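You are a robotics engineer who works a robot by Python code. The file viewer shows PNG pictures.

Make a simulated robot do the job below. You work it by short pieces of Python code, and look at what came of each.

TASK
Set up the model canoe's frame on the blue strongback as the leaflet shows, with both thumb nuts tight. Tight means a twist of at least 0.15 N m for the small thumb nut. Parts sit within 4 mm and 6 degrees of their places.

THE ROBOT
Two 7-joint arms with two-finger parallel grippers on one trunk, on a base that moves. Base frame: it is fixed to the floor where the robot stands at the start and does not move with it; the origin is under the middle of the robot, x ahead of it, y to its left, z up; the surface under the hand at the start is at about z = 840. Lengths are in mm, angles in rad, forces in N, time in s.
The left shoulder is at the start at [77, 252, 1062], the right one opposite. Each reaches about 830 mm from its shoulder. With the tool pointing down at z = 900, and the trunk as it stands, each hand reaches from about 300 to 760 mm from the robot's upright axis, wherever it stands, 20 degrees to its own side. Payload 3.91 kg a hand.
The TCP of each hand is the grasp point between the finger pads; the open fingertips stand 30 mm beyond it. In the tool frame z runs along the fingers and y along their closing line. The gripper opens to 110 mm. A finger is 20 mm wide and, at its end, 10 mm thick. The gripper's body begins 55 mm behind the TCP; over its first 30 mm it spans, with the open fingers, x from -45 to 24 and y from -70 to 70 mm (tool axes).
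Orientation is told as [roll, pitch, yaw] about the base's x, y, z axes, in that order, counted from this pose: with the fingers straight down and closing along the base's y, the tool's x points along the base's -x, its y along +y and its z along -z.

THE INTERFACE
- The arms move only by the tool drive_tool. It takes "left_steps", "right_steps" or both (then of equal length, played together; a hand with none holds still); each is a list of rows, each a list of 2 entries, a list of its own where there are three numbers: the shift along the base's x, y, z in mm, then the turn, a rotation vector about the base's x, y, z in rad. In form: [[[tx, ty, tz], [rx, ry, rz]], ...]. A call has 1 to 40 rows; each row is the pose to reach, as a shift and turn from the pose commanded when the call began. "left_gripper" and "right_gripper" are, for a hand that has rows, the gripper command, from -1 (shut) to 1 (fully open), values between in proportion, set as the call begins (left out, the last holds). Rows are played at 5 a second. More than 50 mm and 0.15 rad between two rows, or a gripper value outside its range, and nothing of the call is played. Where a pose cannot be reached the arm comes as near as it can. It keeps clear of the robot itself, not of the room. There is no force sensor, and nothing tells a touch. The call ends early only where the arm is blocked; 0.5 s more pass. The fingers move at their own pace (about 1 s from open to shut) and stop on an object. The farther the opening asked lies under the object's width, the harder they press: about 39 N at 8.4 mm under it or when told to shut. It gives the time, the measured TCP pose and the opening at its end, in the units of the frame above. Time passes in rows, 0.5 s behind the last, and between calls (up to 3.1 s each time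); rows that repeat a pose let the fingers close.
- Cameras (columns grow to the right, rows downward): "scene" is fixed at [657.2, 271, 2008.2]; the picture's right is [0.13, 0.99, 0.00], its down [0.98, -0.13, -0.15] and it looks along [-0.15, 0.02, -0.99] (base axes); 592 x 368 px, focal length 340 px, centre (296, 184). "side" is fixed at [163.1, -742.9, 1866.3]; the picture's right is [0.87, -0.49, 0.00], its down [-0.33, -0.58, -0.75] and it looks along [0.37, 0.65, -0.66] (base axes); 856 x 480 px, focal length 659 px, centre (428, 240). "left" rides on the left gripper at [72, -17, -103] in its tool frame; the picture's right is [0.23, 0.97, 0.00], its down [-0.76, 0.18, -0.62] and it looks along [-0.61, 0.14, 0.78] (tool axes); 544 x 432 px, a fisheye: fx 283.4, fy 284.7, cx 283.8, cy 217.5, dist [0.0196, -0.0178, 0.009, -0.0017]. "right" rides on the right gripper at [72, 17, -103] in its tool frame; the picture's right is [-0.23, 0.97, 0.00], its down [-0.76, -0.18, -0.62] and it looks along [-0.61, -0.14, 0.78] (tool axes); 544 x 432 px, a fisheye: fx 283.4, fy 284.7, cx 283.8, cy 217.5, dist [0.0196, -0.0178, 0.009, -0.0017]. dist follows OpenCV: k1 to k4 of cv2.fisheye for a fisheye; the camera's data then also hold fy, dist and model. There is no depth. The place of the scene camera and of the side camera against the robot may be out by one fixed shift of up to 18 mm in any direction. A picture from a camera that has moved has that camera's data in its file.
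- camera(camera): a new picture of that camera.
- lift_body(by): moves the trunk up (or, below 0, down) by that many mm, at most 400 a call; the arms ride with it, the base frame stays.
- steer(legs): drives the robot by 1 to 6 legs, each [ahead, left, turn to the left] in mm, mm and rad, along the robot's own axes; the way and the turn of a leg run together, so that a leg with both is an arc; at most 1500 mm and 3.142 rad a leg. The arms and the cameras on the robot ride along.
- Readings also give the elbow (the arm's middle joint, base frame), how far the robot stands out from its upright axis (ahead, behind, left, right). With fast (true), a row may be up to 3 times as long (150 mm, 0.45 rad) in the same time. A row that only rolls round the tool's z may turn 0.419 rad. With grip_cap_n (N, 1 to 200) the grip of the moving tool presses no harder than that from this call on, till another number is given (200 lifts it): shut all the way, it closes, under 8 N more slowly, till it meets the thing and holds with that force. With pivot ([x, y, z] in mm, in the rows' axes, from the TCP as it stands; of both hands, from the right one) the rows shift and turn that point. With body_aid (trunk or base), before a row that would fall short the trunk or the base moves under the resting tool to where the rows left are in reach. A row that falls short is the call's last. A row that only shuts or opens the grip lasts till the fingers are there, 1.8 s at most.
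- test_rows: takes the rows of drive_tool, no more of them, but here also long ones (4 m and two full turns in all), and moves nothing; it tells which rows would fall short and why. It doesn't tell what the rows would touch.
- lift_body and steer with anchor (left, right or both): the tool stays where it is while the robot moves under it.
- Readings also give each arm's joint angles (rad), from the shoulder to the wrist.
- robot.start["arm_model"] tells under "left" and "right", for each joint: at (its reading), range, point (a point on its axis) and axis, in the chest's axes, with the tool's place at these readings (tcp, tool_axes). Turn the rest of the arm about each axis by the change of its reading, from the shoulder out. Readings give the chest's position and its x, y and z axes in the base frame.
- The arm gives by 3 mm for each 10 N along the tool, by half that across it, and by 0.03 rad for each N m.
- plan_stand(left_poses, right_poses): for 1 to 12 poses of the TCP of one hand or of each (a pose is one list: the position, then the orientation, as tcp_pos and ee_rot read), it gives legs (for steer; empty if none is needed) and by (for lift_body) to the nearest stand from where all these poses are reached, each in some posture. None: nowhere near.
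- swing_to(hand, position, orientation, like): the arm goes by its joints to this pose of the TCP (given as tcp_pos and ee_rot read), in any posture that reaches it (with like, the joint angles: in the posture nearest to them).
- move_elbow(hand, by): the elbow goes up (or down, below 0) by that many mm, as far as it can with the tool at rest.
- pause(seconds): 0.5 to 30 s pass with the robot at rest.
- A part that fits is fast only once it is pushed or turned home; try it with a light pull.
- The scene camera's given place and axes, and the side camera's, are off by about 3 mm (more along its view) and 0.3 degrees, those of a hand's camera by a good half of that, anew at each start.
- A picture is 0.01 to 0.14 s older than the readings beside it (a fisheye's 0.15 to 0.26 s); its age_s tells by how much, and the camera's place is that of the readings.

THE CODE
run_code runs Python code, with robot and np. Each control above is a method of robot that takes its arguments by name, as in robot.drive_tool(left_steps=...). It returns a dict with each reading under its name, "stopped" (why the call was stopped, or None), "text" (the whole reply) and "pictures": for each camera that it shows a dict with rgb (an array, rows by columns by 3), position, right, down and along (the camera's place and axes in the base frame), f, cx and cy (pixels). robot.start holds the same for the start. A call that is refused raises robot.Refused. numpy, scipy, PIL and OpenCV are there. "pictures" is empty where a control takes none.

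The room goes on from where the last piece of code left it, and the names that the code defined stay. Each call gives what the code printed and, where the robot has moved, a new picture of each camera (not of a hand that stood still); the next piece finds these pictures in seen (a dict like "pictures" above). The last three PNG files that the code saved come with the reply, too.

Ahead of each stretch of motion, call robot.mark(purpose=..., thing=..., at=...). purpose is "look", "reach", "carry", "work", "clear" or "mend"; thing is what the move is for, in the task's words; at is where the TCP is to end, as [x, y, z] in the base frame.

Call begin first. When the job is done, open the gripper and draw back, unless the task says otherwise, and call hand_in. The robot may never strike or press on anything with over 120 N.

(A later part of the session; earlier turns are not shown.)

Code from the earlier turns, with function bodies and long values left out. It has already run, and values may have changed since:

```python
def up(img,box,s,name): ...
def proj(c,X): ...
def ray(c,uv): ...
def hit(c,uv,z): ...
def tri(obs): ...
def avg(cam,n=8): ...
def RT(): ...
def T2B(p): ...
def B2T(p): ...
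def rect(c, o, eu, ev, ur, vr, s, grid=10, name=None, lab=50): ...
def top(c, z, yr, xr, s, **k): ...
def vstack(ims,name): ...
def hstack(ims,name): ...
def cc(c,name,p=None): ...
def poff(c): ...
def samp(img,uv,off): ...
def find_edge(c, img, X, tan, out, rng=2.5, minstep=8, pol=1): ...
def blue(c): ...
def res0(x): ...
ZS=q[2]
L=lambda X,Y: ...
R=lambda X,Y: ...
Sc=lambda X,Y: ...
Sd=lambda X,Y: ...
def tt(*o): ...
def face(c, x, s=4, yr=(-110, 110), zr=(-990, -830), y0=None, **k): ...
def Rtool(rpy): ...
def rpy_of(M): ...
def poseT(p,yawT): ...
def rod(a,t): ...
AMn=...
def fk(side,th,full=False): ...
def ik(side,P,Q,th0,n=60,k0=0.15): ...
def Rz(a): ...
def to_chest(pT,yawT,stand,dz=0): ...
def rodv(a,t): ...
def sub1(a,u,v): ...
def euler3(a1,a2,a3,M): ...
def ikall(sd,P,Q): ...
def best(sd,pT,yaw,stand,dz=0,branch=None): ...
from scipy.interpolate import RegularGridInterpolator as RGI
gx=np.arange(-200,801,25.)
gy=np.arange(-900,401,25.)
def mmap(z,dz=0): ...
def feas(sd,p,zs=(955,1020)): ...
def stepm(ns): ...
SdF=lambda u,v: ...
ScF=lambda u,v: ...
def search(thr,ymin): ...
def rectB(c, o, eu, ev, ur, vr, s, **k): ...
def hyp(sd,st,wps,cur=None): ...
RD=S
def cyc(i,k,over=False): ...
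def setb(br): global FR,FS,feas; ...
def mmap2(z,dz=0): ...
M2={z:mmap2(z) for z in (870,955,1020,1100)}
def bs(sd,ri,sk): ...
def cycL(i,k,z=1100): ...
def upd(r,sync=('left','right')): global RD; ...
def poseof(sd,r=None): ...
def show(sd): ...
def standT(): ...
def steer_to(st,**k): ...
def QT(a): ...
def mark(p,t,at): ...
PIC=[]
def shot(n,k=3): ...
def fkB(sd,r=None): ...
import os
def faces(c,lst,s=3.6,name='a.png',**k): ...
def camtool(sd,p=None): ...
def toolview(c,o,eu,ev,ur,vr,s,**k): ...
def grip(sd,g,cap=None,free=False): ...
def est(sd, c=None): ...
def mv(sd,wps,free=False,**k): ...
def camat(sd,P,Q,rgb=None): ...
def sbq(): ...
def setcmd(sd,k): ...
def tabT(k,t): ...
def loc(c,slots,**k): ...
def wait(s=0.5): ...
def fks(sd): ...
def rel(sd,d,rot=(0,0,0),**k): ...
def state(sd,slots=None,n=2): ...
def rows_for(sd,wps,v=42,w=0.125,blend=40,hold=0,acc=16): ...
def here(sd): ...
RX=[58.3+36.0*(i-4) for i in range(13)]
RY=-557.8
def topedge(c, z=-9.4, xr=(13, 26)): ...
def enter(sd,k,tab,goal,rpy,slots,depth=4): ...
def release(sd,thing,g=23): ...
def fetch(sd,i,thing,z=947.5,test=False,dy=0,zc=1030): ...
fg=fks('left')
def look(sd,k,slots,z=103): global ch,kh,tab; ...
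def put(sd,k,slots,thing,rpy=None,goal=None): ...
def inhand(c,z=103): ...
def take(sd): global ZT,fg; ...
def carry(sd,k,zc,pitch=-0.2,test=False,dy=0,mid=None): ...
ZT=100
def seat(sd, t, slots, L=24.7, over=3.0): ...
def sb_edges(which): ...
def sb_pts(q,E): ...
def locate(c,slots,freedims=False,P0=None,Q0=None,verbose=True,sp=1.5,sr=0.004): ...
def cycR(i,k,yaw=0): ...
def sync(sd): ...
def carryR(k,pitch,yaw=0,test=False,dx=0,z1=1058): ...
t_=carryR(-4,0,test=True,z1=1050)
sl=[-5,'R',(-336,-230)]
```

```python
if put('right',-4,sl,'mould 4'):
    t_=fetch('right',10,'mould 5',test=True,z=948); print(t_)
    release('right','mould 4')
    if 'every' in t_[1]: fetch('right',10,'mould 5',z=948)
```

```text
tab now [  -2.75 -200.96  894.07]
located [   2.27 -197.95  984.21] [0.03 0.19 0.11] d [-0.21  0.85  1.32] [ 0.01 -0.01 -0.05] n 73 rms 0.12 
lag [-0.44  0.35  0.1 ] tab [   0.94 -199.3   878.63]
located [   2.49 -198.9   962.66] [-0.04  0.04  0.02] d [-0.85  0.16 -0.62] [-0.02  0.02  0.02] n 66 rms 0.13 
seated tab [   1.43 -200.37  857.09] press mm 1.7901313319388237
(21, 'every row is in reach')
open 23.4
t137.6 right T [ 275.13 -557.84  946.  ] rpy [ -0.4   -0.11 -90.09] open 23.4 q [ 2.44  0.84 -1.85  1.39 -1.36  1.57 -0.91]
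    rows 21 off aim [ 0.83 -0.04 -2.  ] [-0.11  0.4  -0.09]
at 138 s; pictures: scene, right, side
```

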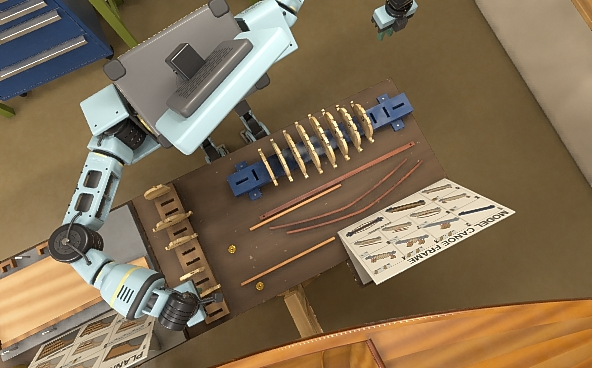

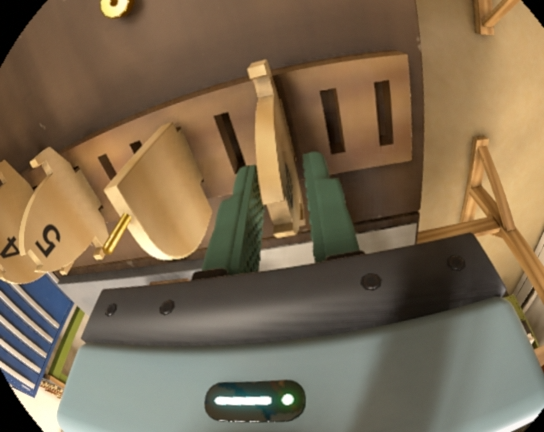

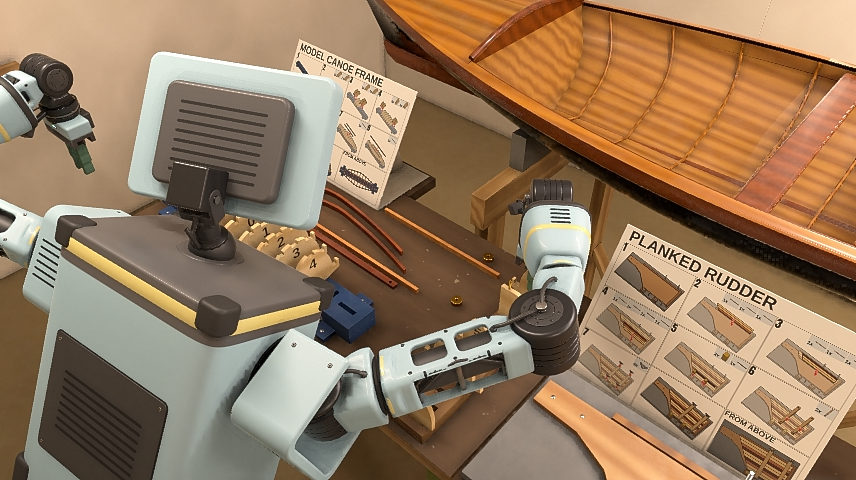

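```python
t_=carryR(-5,0,test=True,z1=1040); print(t_)
if 'every' in t_[1]:
    take('right'); mark('carry','mould 5',[0,-250,959]); carryR(-5,fg[1][1],z1=1040)
```

```text
(22, 'every row is in reach')
t138.4 right T [ 275.13 -557.84  946.2 ] rpy [ -0.4   -0.11 -90.09] open 8.4 q [ 2.44  0.84 -1.85  1.39 -1.36  1.57 -0.91]
    off aim [ 0.83 -0.04 -1.8 ]
(array([ 273.97, -556.86,  945.72]), array([ -0.35,  -0.12, -89.96])) ZT 100.06101255921476
t143.2 right T [   1.74 -251.17  990.  ] rpy [-0.11 -0.29 -0.08] open 8.4 q [ 2.51  0.29 -1.55  2.02 -1.2   1.53 -1.27]
    rows 22 off aim [ 1.74 -1.17 -1.06] [-0.11 -0.17 -0.08]
at 143 s; pictures: scene, right, side
```

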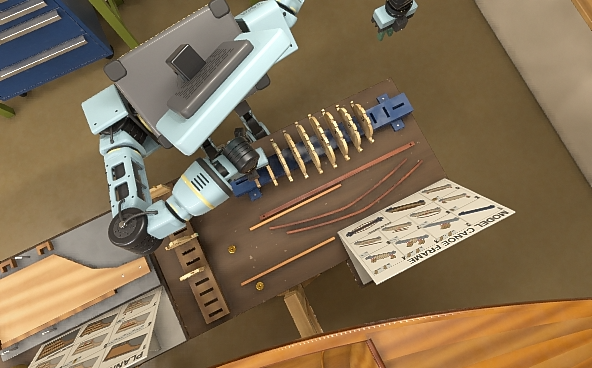

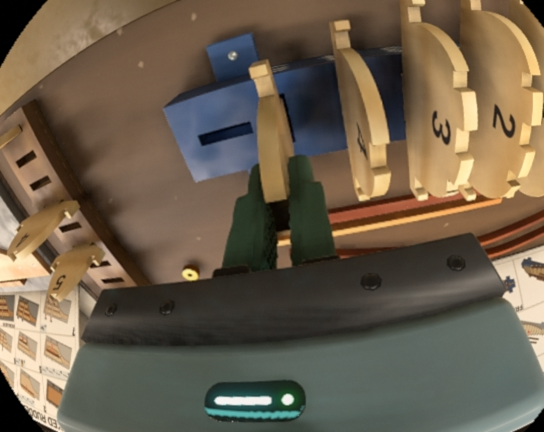

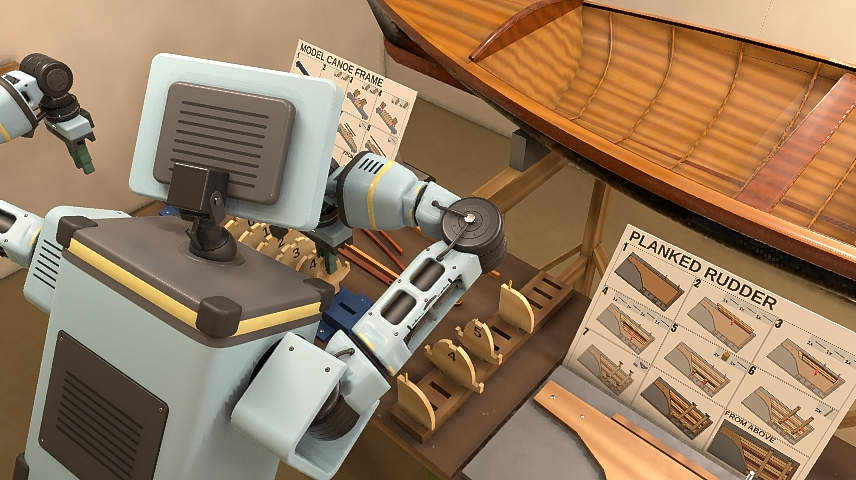

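```python
sl=['R',(-336,-270),(-240,-215)]; look('right',-5,sl,ZT)
```

```text
located [   1.83 -249.82  990.03] [-0.19 -0.27 -0.16] d [1.43 1.43 0.33] [ 0.   -0.02 -0.02] n 50 rms 0.12 
inhand [20.86  3.28 10.72] tab [  2.04  -1.17 100.06] at [   0.25 -251.33  889.96]
at 143 s; pictures: a.png
```

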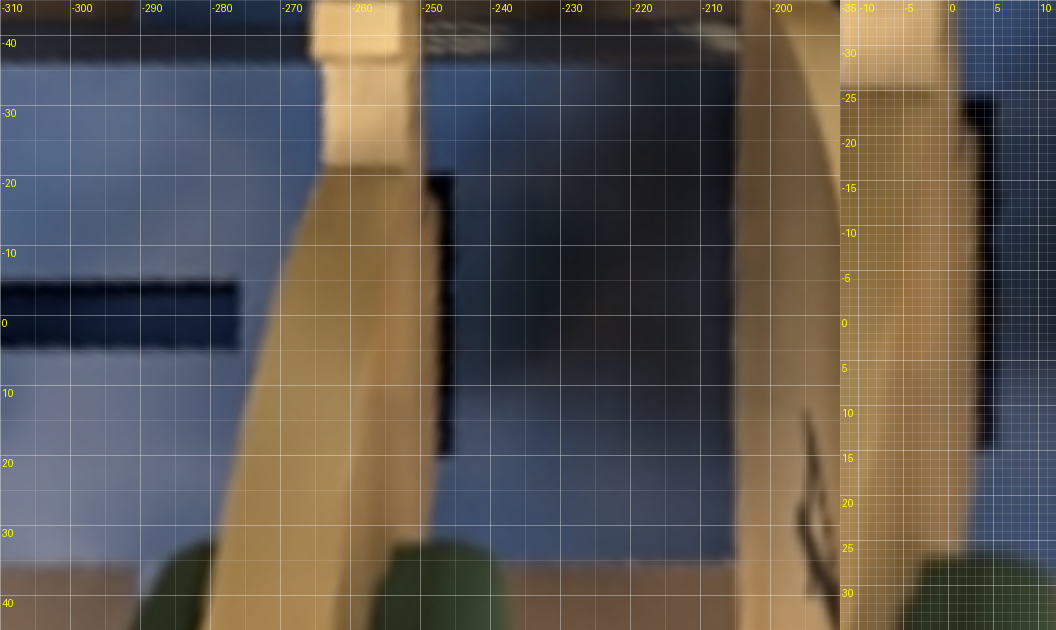

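```python
print(put('right',-5,sl,'mould 5'))
ST=np.array([(x,y,h) for x in range(-680,-259,10) for y in range(-620,320,10) for h in range(-75,46,5)],float)
def fz(sd,br,p,zs):
    h=np.radians(ST[:,2]); dx=p[0]-ST[:,0]; dy=p[1]-ST[:,1]; x=dx*np.cos(h)+dy*np.sin(h); y=-dx*np.sin(h)+dy*np.cos(h)
    if sd=='left': y=-y
    return np.min([RGI((gx,gy),M2[z][br],bounds_error=False,fill_value=-1)(np.c_[x,y]) for z in zs],0)
EV={'r3':((22,-557),(955,1020)),'r5':((94,-557),(955,1020)),'r0':((-86,-557),(955,1020)),'r8':((202,-557),(955,1020)),
 's4':((0,200),(955,1100)),'s5':((0,250),(955,1020)),'s6':((0,298),(955,1020)),'s-6':((0,-298),(955,1020)),
 'g1':((232,-25),(870,955)),'g2':((265,20),(870,955)),'gf':((88,0),(955,1020)),'gn':((-88,0),(955,1020)),
 'st1':((155,-175),(870,955)),'st2':((308,-275),(870,955)),'sp':((33,0),(955,1020)),'sn':((-33,0),(955,1020)),
 'n1':((187,-429),(870,955)),'n2':((336,-397),(870,955)),'nL':((0,286),(1020,)),'nR':((0,-286),(1020,)),
 'kL':((135,225),(870,955)),'kR':((135,-225),(870,955)),'kpL':((0,225),(1020,)),'kpR':((0,-225),(1020,))}
FE={(sd,k):fz(sd,1 if sd=='left' else 0,*v) for sd in AMn for k,v in EV.items()}
def bs(L_='',R_=''):
    v=np.min([FE['left',e] for e in L_.split()]+[FE['right',e] for e in R_.split()],0); i=np.argsort(-v)[:3]; print('L:',L_,'| R:',R_,[(round(float(v[j]),2),tuple(int(a) for a in ST[j])) for j in i])
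bs('r3 r5 s4 s5'); bs('r3 r5 s4 s5 r0 s6'); bs('r3 r5 s4 s5 r0 s-6'); bs('r3 r5 s4 s5 r0 s-6 r8'); bs('r3 r5 s4 s5 r0 s-6 r8 s6')
bs('s6 g1 g2 gf gn st1 st2 sp sn'); bs('g1 g2 gf gn st1 st2 sp sn');bs('g1 g2 gf gn'); bs('','g1 g2 gf gn'); bs('','g1 g2 gf gn st1 st2 sp sn'); bs('','st1 st2 sp sn')
bs('g1 g2 gf gn st1 st2 sp sn','r8 s-6'); bs('g1 g2 gf gn','r8 s-6'); bs('kL kpL','kR kpR'); bs('kL kpL nL','kR kpR nR'); bs('kL kpL','kR kpR nR n1'); bs('','n1 n2 nR'); bs('n1 nL'); bs('n1 nL','n2 nR'); bs('','n1 nL')
```

```text
tab now [   0.25 -251.33  889.96]
located [   1.27 -248.69  979.73] [-0.18 -0.4  -0.16] d [0.84 0.37 0.2 ] [-0.01 -0.01  0.  ] n 46 rms 0.16 
lag [0.27 0.99 0.8 ] tab [  -0.09 -250.17  879.65]
located [   1.42 -248.68  957.97] [-0.07 -0.17 -0.15] d [ 0.56 -0.04 -0.8 ] [ 0.   -0.01 -0.  ] n 42 rms 0.12 
seated tab [  -0.31 -249.97  857.91] press mm 2.6134251397267008
True
L: r3 r5 s4 s5 | R:  [(0.21, (-450, -460, -35)), (0.21, (-550, -380, -45)), (0.2, (-500, -420, -40))]
L: r3 r5 s4 s5 r0 s6 | R:  [(0.14, (-580, -310, -50)), (0.14, (-540, -350, -45)), (0.13, (-570, -310, -50))]
L: r3 r5 s4 s5 r0 s-6 | R:  [(0.21, (-550, -380, -45)), (0.2, (-590, -340, -50)), (0.2, (-540, -390, -45))]
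L: r3 r5 s4 s5 r0 s-6 r8 | R:  [(0.16, (-530, -400, -45)), (0.16, (-550, -370, -50)), (0.15, (-540, -380, -50))]
L: r3 r5 s4 s5 r0 s-6 r8 s6 | R:  [(0.1, (-500, -370, -45)), (0.09, (-540, -340, -50)), (0.09, (-500, -360, -45))]
L: s6 g1 g2 gf gn st1 st2 sp sn | R:  [(0.19, (-430, -450, -20)), (0.17, (-390, -470, -15)), (0.17, (-380, -480, -15))]
L: g1 g2 gf gn st1 st2 sp sn | R:  [(0.28, (-280, -620, 0)), (0.27, (-270, -620, 0)), (0.27, (-270, -610, 0))]
L: g1 g2 gf gn | R:  [(0.38, (-500, 310, -70)), (0.37, (-510, 300, -70)), (0.37, (-510, 280, -65))]
L:  | R: g1 g2 gf gn [(0.41, (-340, -210, 30)), (0.41, (-320, -250, 35)), (0.41, (-350, -180, 25))]
L:  | R: g1 g2 gf gn st1 st2 sp sn [(0.41, (-350, -180, 25)), (0.41, (-340, -190, 25)), (0.4, (-350, -170, 25))]
L:  | R: st1 st2 sp sn [(0.42, (-320, -50, 0)), (0.42, (-310, -100, 10)), (0.42, (-320, -30, -5))]
L: g1 g2 gf gn st1 st2 sp sn | R: r8 s-6 [(0.04, (-280, -490, 0)), (0.04, (-320, -460, -5)), (0.03, (-330, -470, -5))]
L: g1 g2 gf gn | R: r8 s-6 [(0.17, (-290, -500, 10)), (0.17, (-370, -460, 0)), (0.16, (-290, -510, 10))]
L: kL kpL | R: kR kpR [(0.42, (-330, -350, 10)), (0.42, (-330, -320, 10)), (0.42, (-330, -330, 10))]
L: kL kpL nL | R: kR kpR nR [(0.42, (-340, -360, 10)), (0.42, (-320, -350, 10)), (0.42, (-330, -350, 10))]
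L: kL kpL | R: kR kpR nR n1 [(0.42, (-340, -360, 10)), (0.42, (-320, -350, 10)), (0.42, (-330, -350, 10))]
L:  | R: n1 n2 nR [(0.43, (-270, -360, 5)), (0.43, (-280, -310, -5)), (0.43, (-260, -380, 10))]
L: n1 nL | R:  [(0.33, (-430, -420, -30)), (0.32, (-370, -450, -25)), (0.32, (-420, -420, -30))]
L: n1 nL | R: n2 nR [(-0.12, (-260, -500, 0)), (-0.15, (-260, -490, 0)), (-0.15, (-260, -450, -5))]
L:  | R: n1 nL [(0.35, (-310, 220, -5)), (0.35, (-270, 250, -10)), (0.35, (-360, 190, 0))]
at 145 s; pictures: scene, right, side
```

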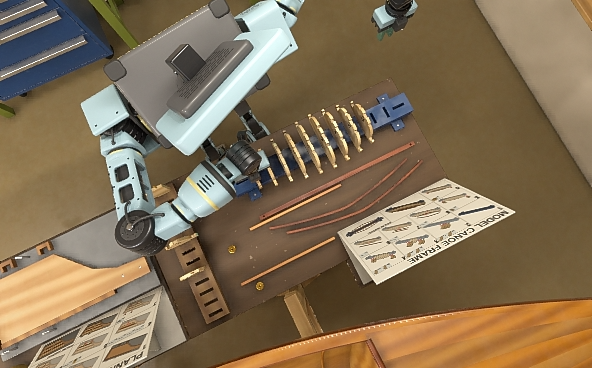

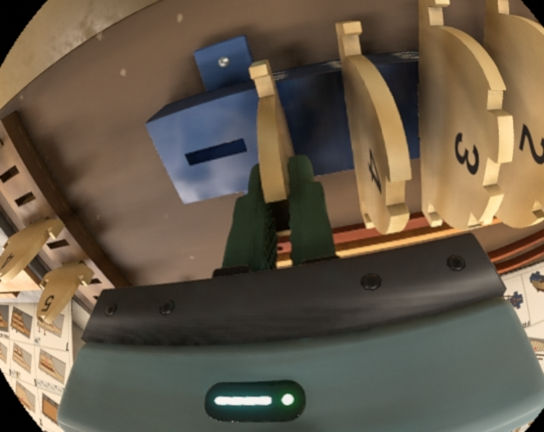

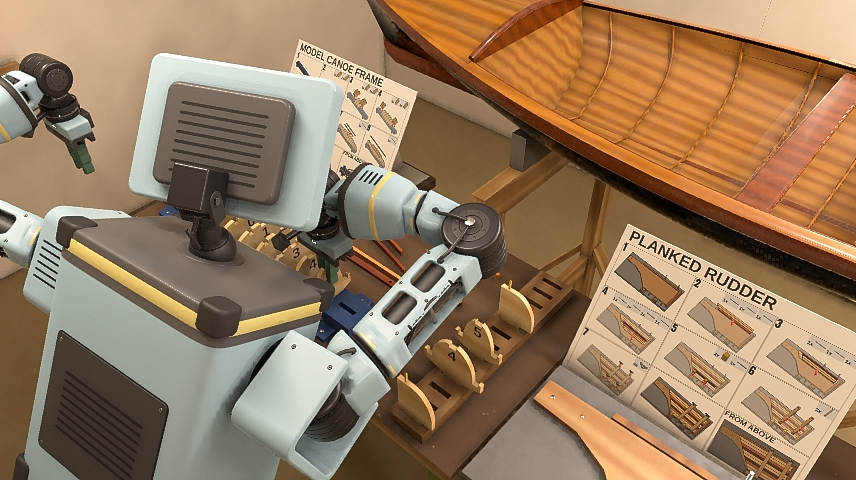

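```python
def hypL(st,w):
    cur=dict(RD); return hyp('left',st,w,cur)
def pk(i): return [([RX[i],RY,1025],-90),([RX[i],RY,945],-90),([RX[i],RY,990],-90),([RX[i],RY+90,1060],-90)]
for st in [(-510,-370,-46),(-530,-350,-48),(-520,-360,-48)]:
    print(st)
    print(hypL(st,pk(3)+[([0,-130,1090],-35),([0,200,1090],0),([0,200,958],0),([0,200,1025],0),([40,-180,1035],-50)]+pk(5)[:2]))
    print(hypL(st,pk(5)+[([0,-130,1090],-35),([0,250,1088],0),([0,250,958],0),([0,250,1025],0),([0,-150,1035],-50)]+pk(0)[:2]))
    print(hypL(st,pk(0)+[([0,-130,1090],-20),([-20,170,1090],60),([-60,290,1050],90),([0,298,1020],90),([0,298,955],90),([0,298,1025],90),([50,-100,1035],0)]+pk(8)[:2]))
    print(hypL(st,pk(8)[:3]+[([190,-470,1030],-90),([0,-310,1030],-90),([0,-298,955],-90),([0,-298,1030],-90)]))
```

```text
(-510, -370, -46)
every row is in reach
every row is in reach
every row is in reach
left hand would fall short: row 7 (row 7: joint 6 at its end (1 is at the shoulder); short by 6.0 mm and 0.0 rad; another posture of the arm reaches the last pose; with body_aid the robot looks for a place from which the rows are in reach)
(-530, -350, -48)
every row is in reach
every row is in reach
every row is in reach
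left hand would fall short: row 7 (row 7: joint 6 at its end (1 is at the shoulder); short by 8.0 mm and 0.0 rad; another posture of the arm reaches the last pose; with body_aid the robot looks for a place from which the rows are in reach)
(-520, -360, -48)
every row is in reach
every row is in reach
every row is in reach
every row is in reach
at 145 s; pictures: scene, side
```

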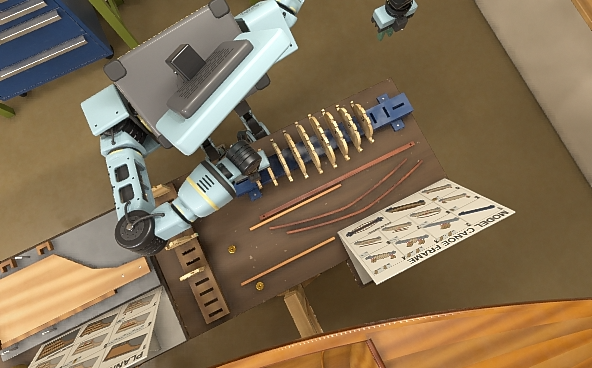

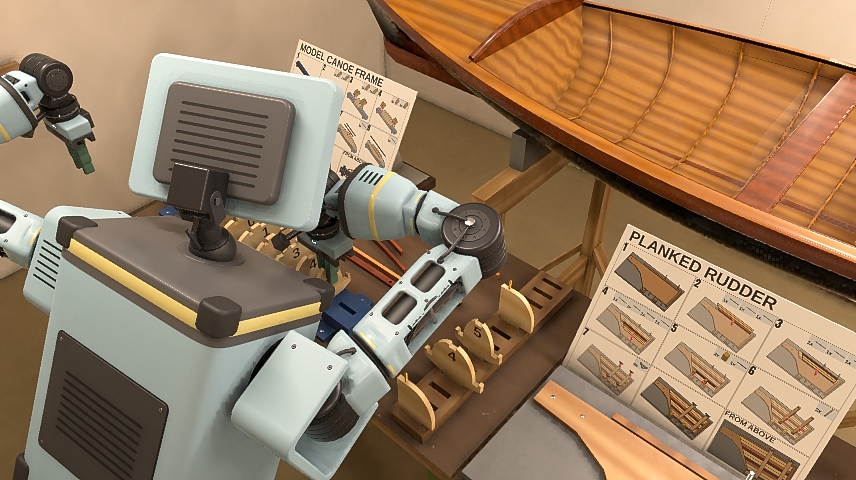

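```python
release('right','mould 5'); p,Q=here('right')
mark('clear','mould 5',[79,-381,1065])
mv('right',[(p+[0,0,62],Q,30),([79,-381,1065],8)],blend=20)
mark('reach','mould 4',[RX[3],RY,948])
steer_to((-520,-360,-48)); sync('left'); sync('right'); show('left'); show('right')
cl=shot('left',3)
w=[([RX[3],RY,1035],-90),([RX[3],RY,985],-90,25),([RX[3],RY,948],-90,14)]
t_=mv('left',w,test=True,blend=[20,10]); print(t_)
if 'every' in t_[1]: mv('left',w,blend=[20,10])
```

```text
open 23.5
t148.1 right T [  77.81 -381.04 1064.6 ] rpy [0.23 0.29 8.  ] open 23.5 q [ 2.55  0.67 -1.45  1.95 -1.11  1.78 -1.78]
    rows 8 off aim [-1.19 -0.04 -0.4 ] [ 0.19  0.32 -0.  ]
stand [-521.25 -364.75  -47.64]
t151.1 left T [  62.39 -174.53 1068.2 ] rpy [  0.17  -0.17 -54.34] open 22.8 q [ 1.45  2.19 -0.61  1.97  2.06 -1.74 -0.11]
t151.1 right T [-351.79 -774.61 1065.5 ] rpy [  0.11   0.29 -48.15] open 23.5 q [ 2.55  0.67 -1.45  1.95 -1.11  1.78 -1.78]
(16, 'every row is in reach')
t154.8 left T [  22.08 -558.87  947.8 ] rpy [ -0.06   0.11 -89.81] open 22.8 q [-0.28  2.39  0.82  1.81  2.03 -1.28  0.06]
    rows 16 off aim [-0.22 -1.07 -0.2 ] [0.11 0.06 0.19]
at 155 s; pictures: scene, right, left, side
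```

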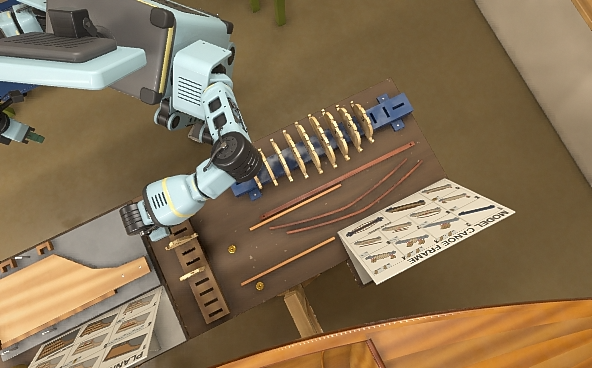

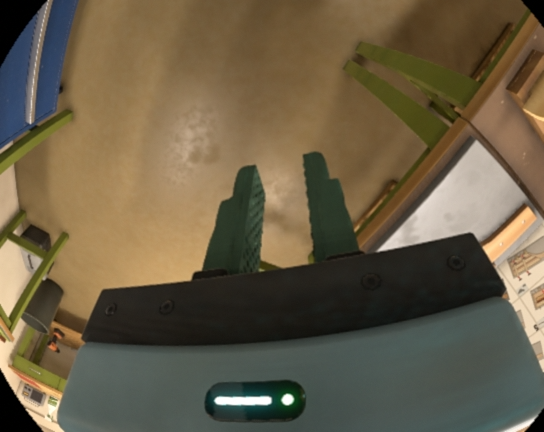

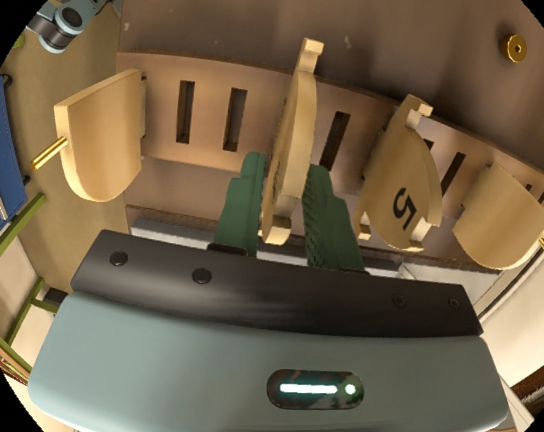

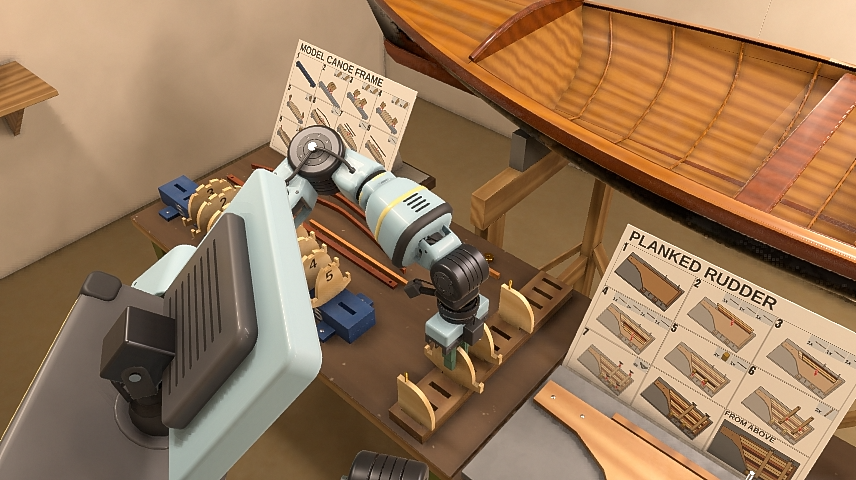

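```python
ZT=102; t_=carry('left',4,1090,test=True,mid=[25,-130,1090]); print(t_)
if 'every' in t_[1]:
    take('left'); mark('carry','mould 4',[0,200,960]); carry('left',4,1090,pitch=fg[1][1],mid=[25,-130,1090])
```

```text
(29, 'every row is in reach')
t155.4 left T [  22.53 -557.23  948.6 ] rpy [  0.     0.11 -89.81] open 8.4 q [-0.28  2.39  0.82  1.81  2.03 -1.28  0.06]
    off aim [0.23 0.57 0.6 ]
(array([  21.45, -557.63,  948.8 ]), array([ -0.04,   0.14, -89.82])) ZT 102.80156012202349
t162.3 left T [ -0.54 200.09 994.3 ] rpy [-0.   0.4 -0.2] open 8.3 q [ 1.86  2.5  -1.32  1.3   1.76 -1.71 -0.32]
    rows 29 off aim [-0.54  0.09  0.5 ] [ 0.    0.26 -0.2 ]
at 162 s; pictures: scene, left, side
```

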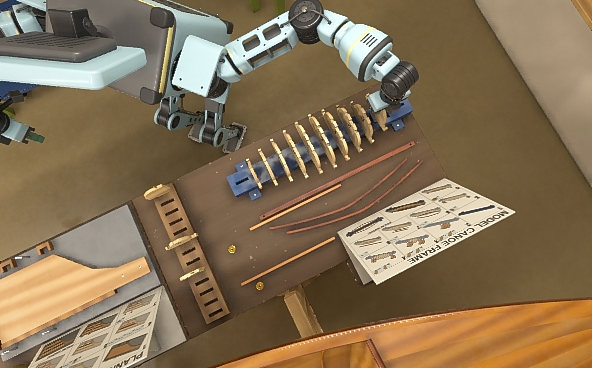

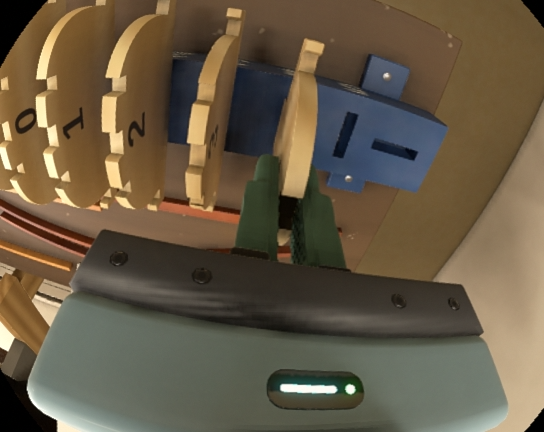

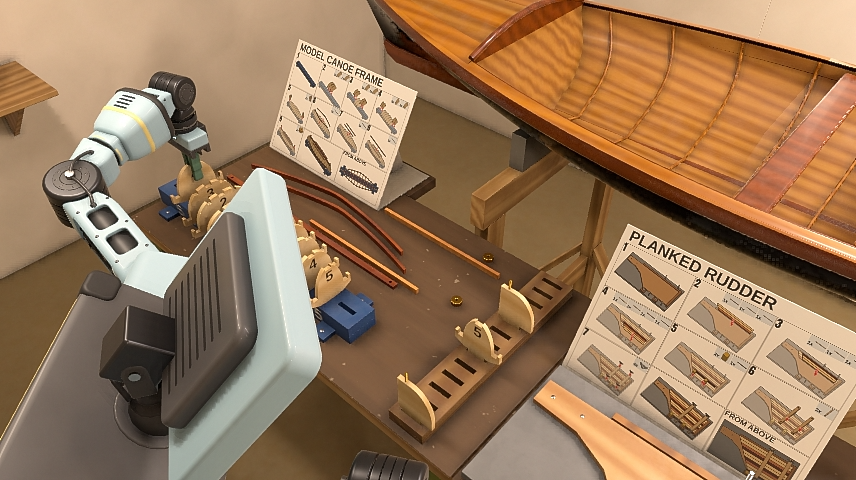

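```python
sl=[5,'L',(230,336)]; look('left',4,sl,ZT)
```

```text
located [  0.07 198.06 994.94] [ 0.03  0.31 -0.17] d [-0.85 -1.79  1.2 ] [0.02 0.01 0.  ] n 85 rms 0.16 
inhand [20.31 -3.83 10.48] tab [  1.64   0.62 102.8 ] at [ -2.14 198.75 892.14]
at 162 s; pictures: a.png
```

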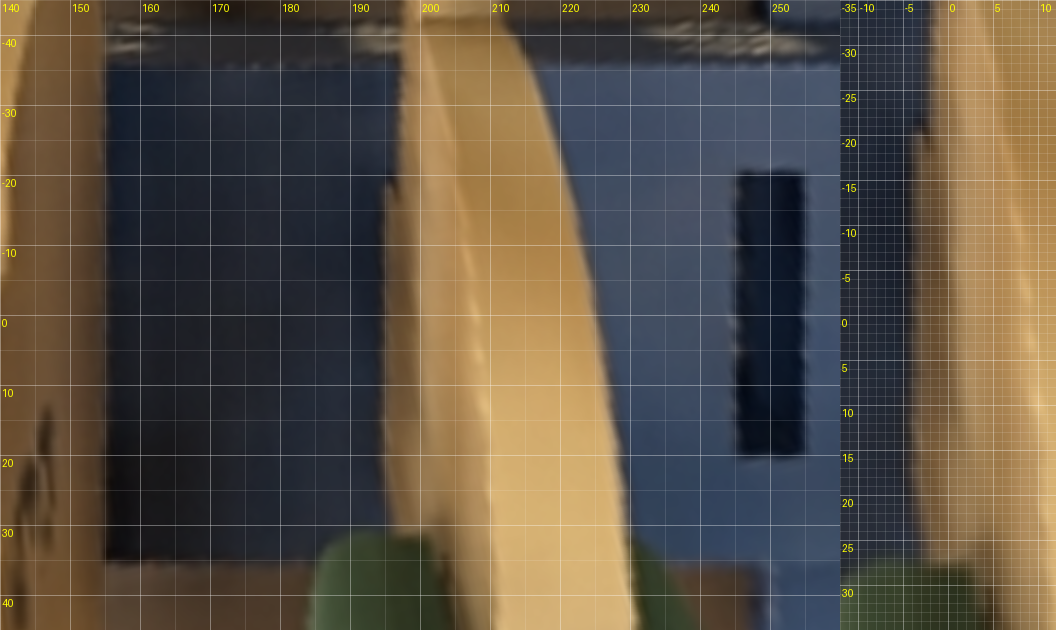

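```python
if put('left',4,sl,'mould 4'):
    t_=fetch('left',5,'mould 5',test=True,z=948); print(t_)
    release('left','mould 4')
    if 'every' in t_[1]: fetch('left',5,'mould 5',z=948)
```

```text
tab now [ -2.14 198.75 892.14]
located [  1.98 198.92 982.39] [ 0.16  0.27 -0.2 ] d [-1.44 -1.51  1.78] [0.   0.01 0.01] n 85 rms 0.12 
lag [ 0.37 -0.7   0.02] tab [ -0.16 199.85 879.6 ]
located [  2.47 198.87 960.14] [ 0.2   0.17 -0.19] d [ 0.3  -1.49 -1.47] [-0.02  0.    0.02] n 84 rms 0.12 
seated tab [  0.52 199.86 857.35] press mm 2.0440724535492336
(27, 'every row is in reach')
open 23.5
t171.1 left T [  92.37 -555.04  947.3 ] rpy [ -0.17  -0.23 -89.63] open 23.5 q [-0.3   2.4   0.73  1.59  2.09 -1.28 -0.18]
    rows 27 off aim [-1.93  2.76 -0.7 ] [-0.23  0.17  0.37]
at 171 s; pictures: scene, left, side
```

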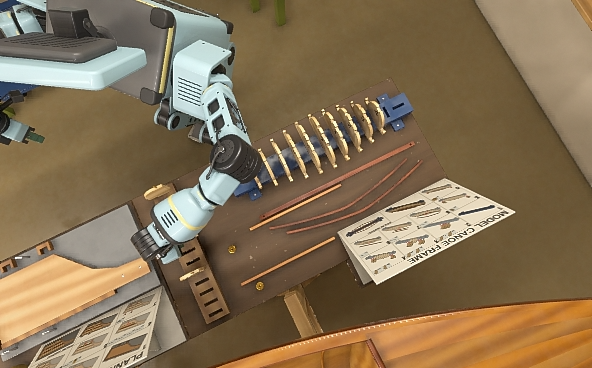

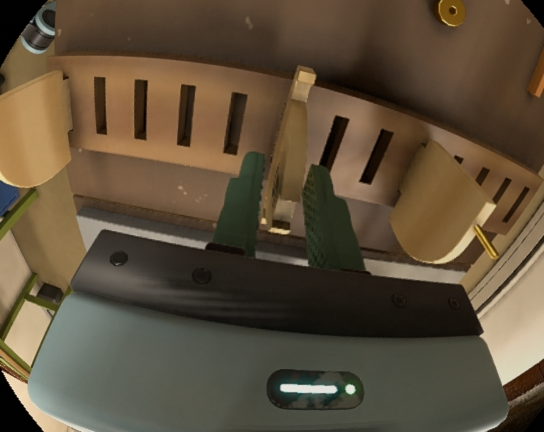

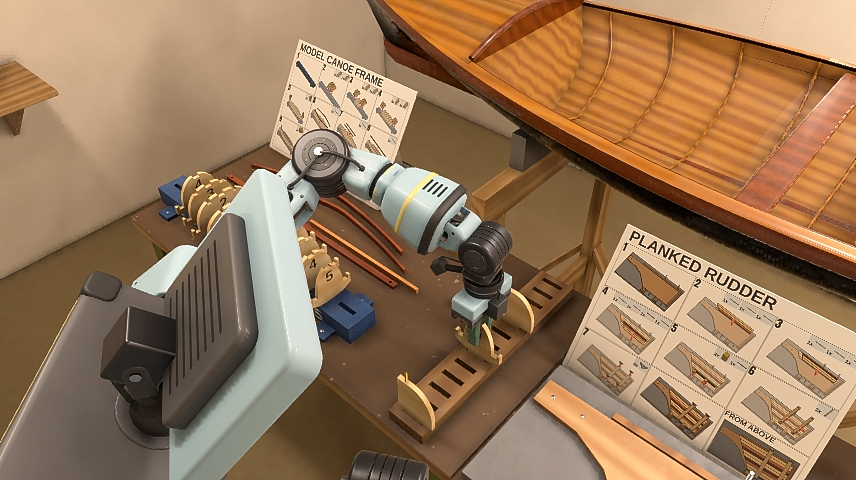

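```python
cs=shot('left',4)
t_=carry('left',5,1088,test=True,mid=[45,-120,1090]); print(t_)
if 'every' in t_[1]:
    take('left'); mark('carry','mould 5',[0,250,960]); carry('left',5,1088,pitch=fg[1][1],mid=[45,-120,1090])
```

```text
(30, 'every row is in reach')
t171.7 left T [  92.46 -555.07  947.6 ] rpy [  0.    -0.34 -89.58] open 8.7 q [-0.3   2.4   0.73  1.59  2.08 -1.28 -0.18]
    off aim [-1.84  2.73 -0.4 ]
(array([  93.71, -555.02,  946.46]), array([  0.01,  -0.35, -89.66])) ZT 101.13107688664434
t178.4 left T [  0.11 249.73 992.3 ] rpy [ 0.17 -0.46  0.15] open 8.6 q [ 1.87  2.41 -1.32  1.03  1.7  -1.73 -0.51]
    rows 30 off aim [ 0.11 -0.27  0.17] [ 0.17 -0.11  0.15]
at 178 s; pictures: scene, left, side
```

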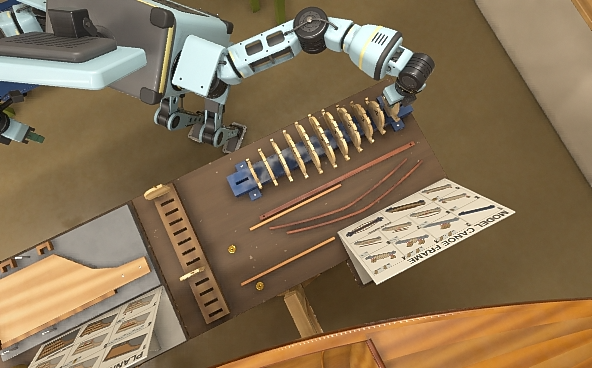

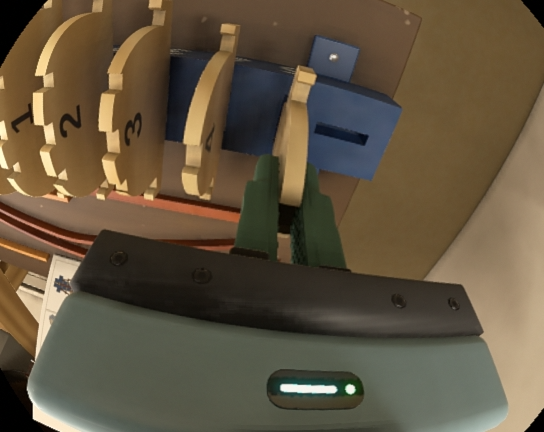

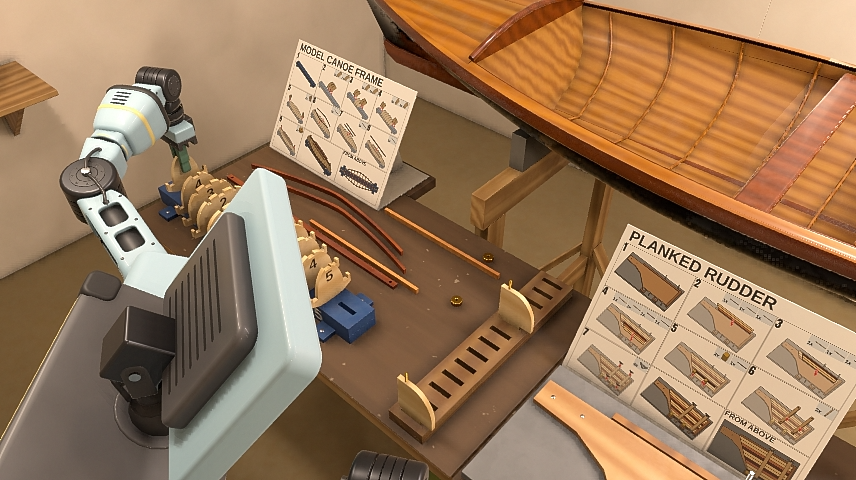

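```python
sl=['L',(270,336),(215,240)]; look('left',5,sl,ZT)
def camfk(c):
    sd=c['name']; P,Q=fkB(sd,c['rd']); P=(P+c['rd'][sd+'_tcp_pos']+c['position']-Q@[72,-17 if sd=='left' else 17,-103])/3
    k=camat(sd,P,Q,c['rgb']); k['P']=B2T(P); k['Q']=Q; return k
ks=camfk(cs); s10=cc(shot('side',5),'side')
hstack([face(ks,RX[0]+4.5,4,yr=(-65,50),zr=(-985,-845)),face(ks,RX[8]-4.5,4,yr=(-65,50),zr=(-985,-845)),face(s10,RX[0]-4.5,4,yr=(-65,50),zr=(-985,-845))],'b.png')
```

```text
located [  0.21 249.21 993.38] [ 0.16 -0.42  0.15] d [-0.91 -1.11  2.27] [-0.01 -0.01 -0.01] n 52 rms 0.24 
inhand [18.09 -3.76  7.41] tab [ -1.     0.69 101.13] at [  1.93 250.2  892.26]
at 178 s; pictures: a.png, b.png
```

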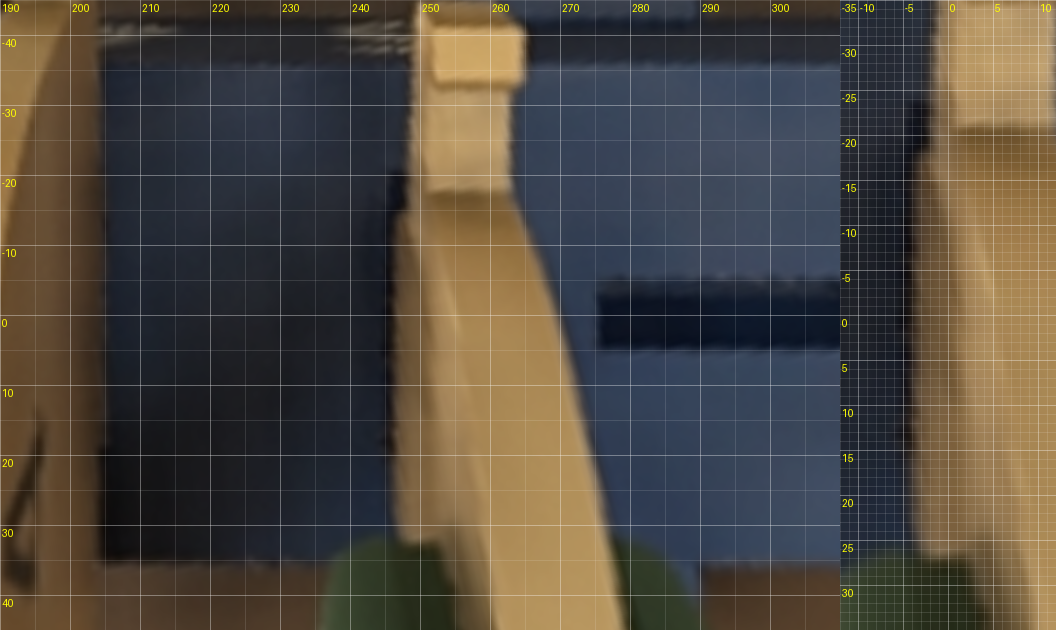

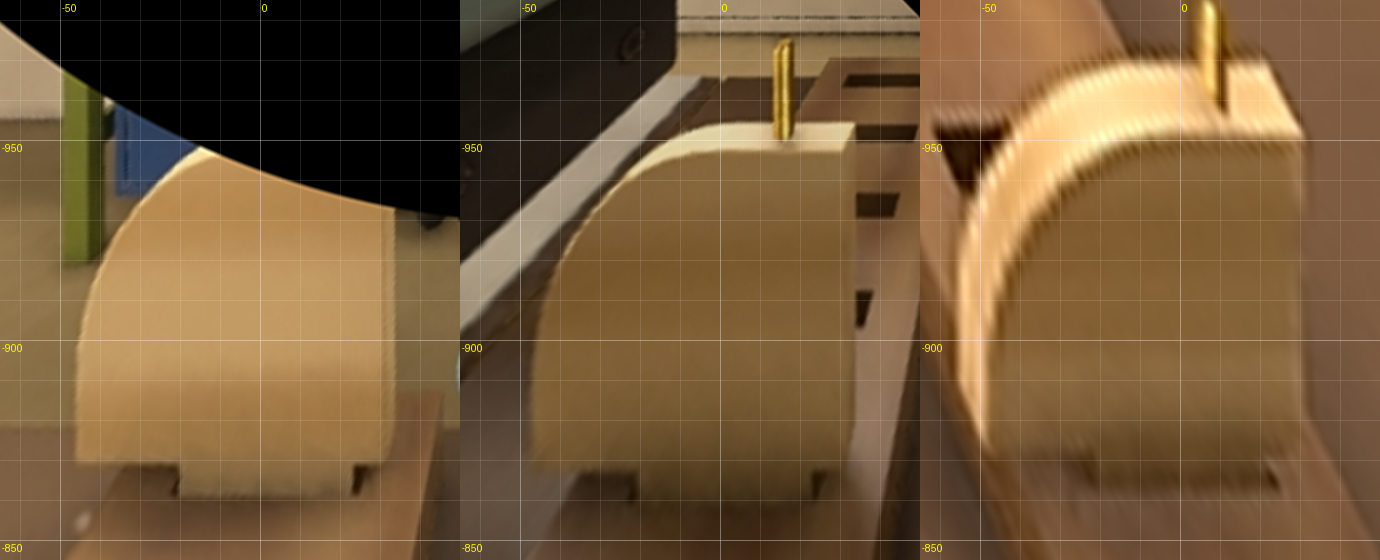

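```python
os.remove('b.png')
if put('left',5,sl,'mould 5'):
    t_=fetch('left',0,'stem',test=True,z=944,dy=0); print(t_)
    release('left','mould 5')
    if 'every' in t_[1]: fetch('left',0,'stem',z=944,dy=0)
```

```text
tab now [  1.93 250.2  892.26]
located [ -1.61 249.67 977.61] [ 0.13 -0.41  0.26] d [ 0.02 -0.99 -0.84] [-0.01 -0.02 -0.01] n 56 rms 0.20 
lag [-0.82  0.41  0.61] tab [  0.09 250.59 876.49]
located [ -1.86 249.29 958.83] [ 0.34 -0.55  0.13] d [-0.63 -1.62 -1.16] [-0.02 -0.03  0.07] n 54 rms 0.26 
seated tab [  0.09 250.58 857.72] press mm 2.401907678421935
(28, 'every row is in reach')
open 23.4
t187.9 left T [ -84.67 -556.2   941.9 ] rpy [ -0.06   0.   -89.98] open 23.4 q [-0.3   2.43  0.96  2.09  1.98 -1.24  0.41]
    rows 28 off aim [ 1.03  1.6  -2.1 ] [-0.    0.06  0.02]
at 188 s; pictures: scene, left, side
```

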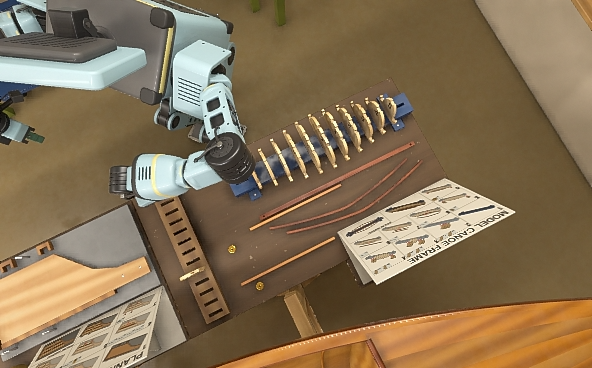

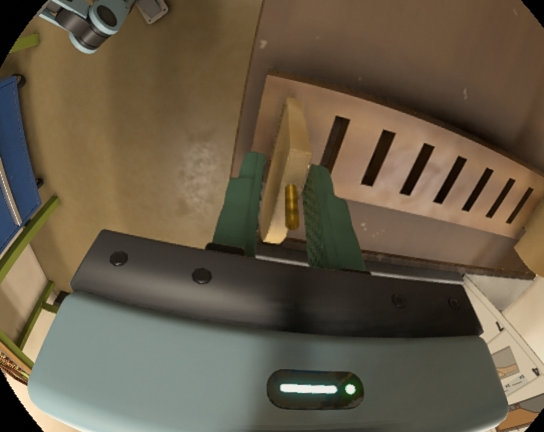

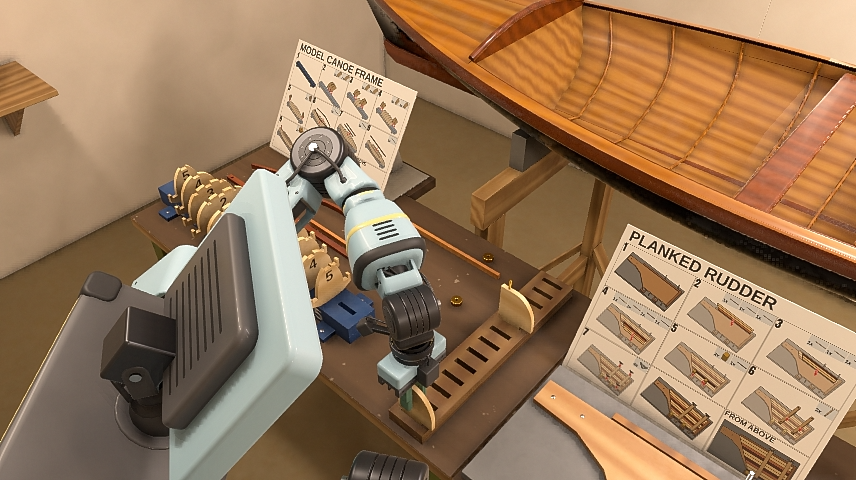

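```python
def carryS(pitch,test=False):
    p,Q=here('left'); dz=ZT-103
    w=[(p+[0,0,45],Q,22),([-60,-440,1078],[0,pitch,-80]),([25,-130,1084],[0,pitch,-10]),([-10,170,1084],[0,pitch,68]),([-48,300,1056],[0,pitch,90]),([0,298,1020+dz],[0,pitch,90],30),([0,298,994+dz],[0,pitch,90],7)]
    return mv('left',w,blend=[15,50,100,50,22,8],test=test)
ZT=96.5; t_=carryS(0,True); print(t_)
if 'every' in t_[1]:
    take('left'); mark('carry','stem',[0,298,955]); carryS(fg[1][1])
```

```text
(37, 'every row is in reach')
t188.8 left T [ -84.73 -556.07  942.3 ] rpy [ -0.06   0.   -89.98] open 7.9 q [-0.3   2.43  0.96  2.09  1.98 -1.24  0.41]
    off aim [ 0.97  1.73 -1.7 ]
(array([ -85.05, -556.45,  942.49]), array([ -0.09,  -0.01, -90.04])) ZT 96.49311654159021
t197.5 left T [ -0.5  301.28 985.  ] rpy [-0.11  0.   89.93] open 7.9 q [ 1.8   2.25 -1.36  0.6   1.73 -1.71  0.79]
    rows 37 off aim [-0.5   3.28 -2.49] [-0.01 -0.11 -0.07]
at 197 s; pictures: scene, left, side
```

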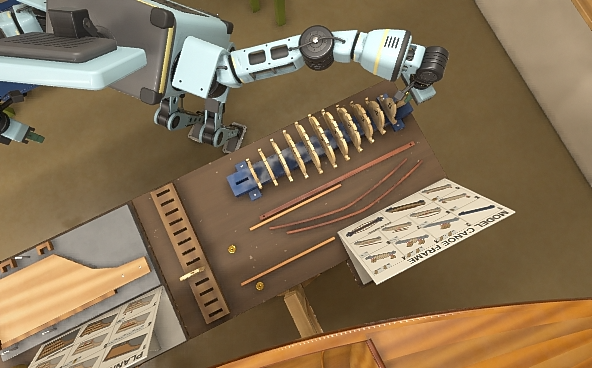

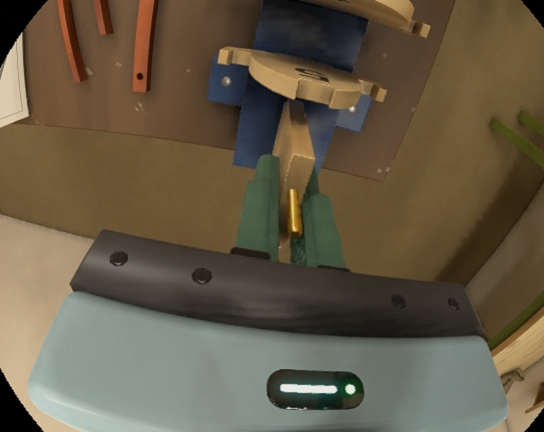

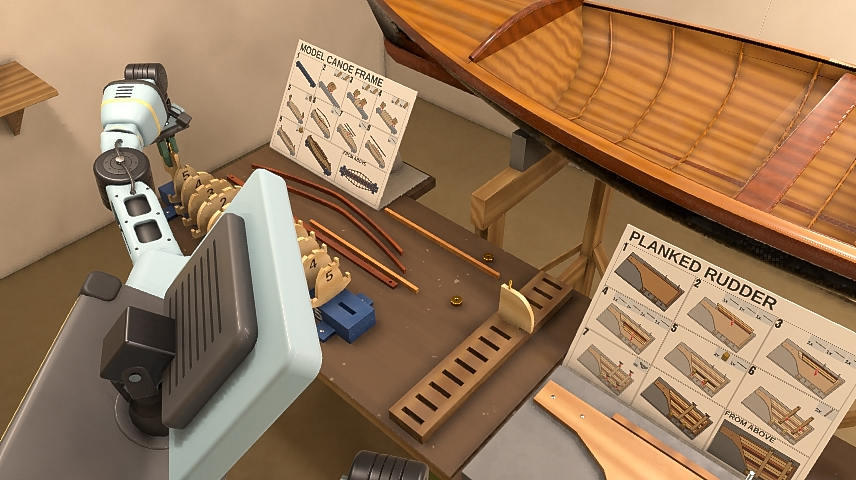

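```python
ch=shot('left',5); sl=[(210,240),(265,336)]
kh=loc(ch,sl)
prev=[c for c in PIC if c.get('name')=='left' and abs(c['rd']['t']-178.4)<0.1][0]; kp=loc(prev,['L',(270,336)])
a=top(kh,ZS,(245,350),(-65,65),7,grid=5,lab=10); b=top(kp,ZS,(245,350),(-65,65),7,grid=5,lab=10); hstack([a,b],'a.png')
hstack([toolview(ch,[0,0,ZT],[0,1,0],[-1,0,0],(-15,15),(-40,35),10,grid=1,lab=5),toolview(ch,[0,0,ZT-103],[0,1,0],[-1,0,0],(-15,15),(-50,25),10,grid=1,lab=5),toolview(ch,[0,0,ZT-22.6],[0,1,0],[-1,0,0],(-15,15),(-50,25),10,grid=1,lab=5)],'b.png')
```

```text
located [  2.1  299.15 983.81] [-0.09 -0.04 89.85] d [ 3.   -1.02 -1.4 ] [ 0. -0. -0.] n 15 rms 0.33 
located [  0.32 249.26 993.2 ] [ 0.16 -0.42  0.19] d [-0.8  -1.06  2.09] [-0.02 -0.01  0.03] n 47 rms 0.20
at 197 s; pictures: a.png, b.png
```

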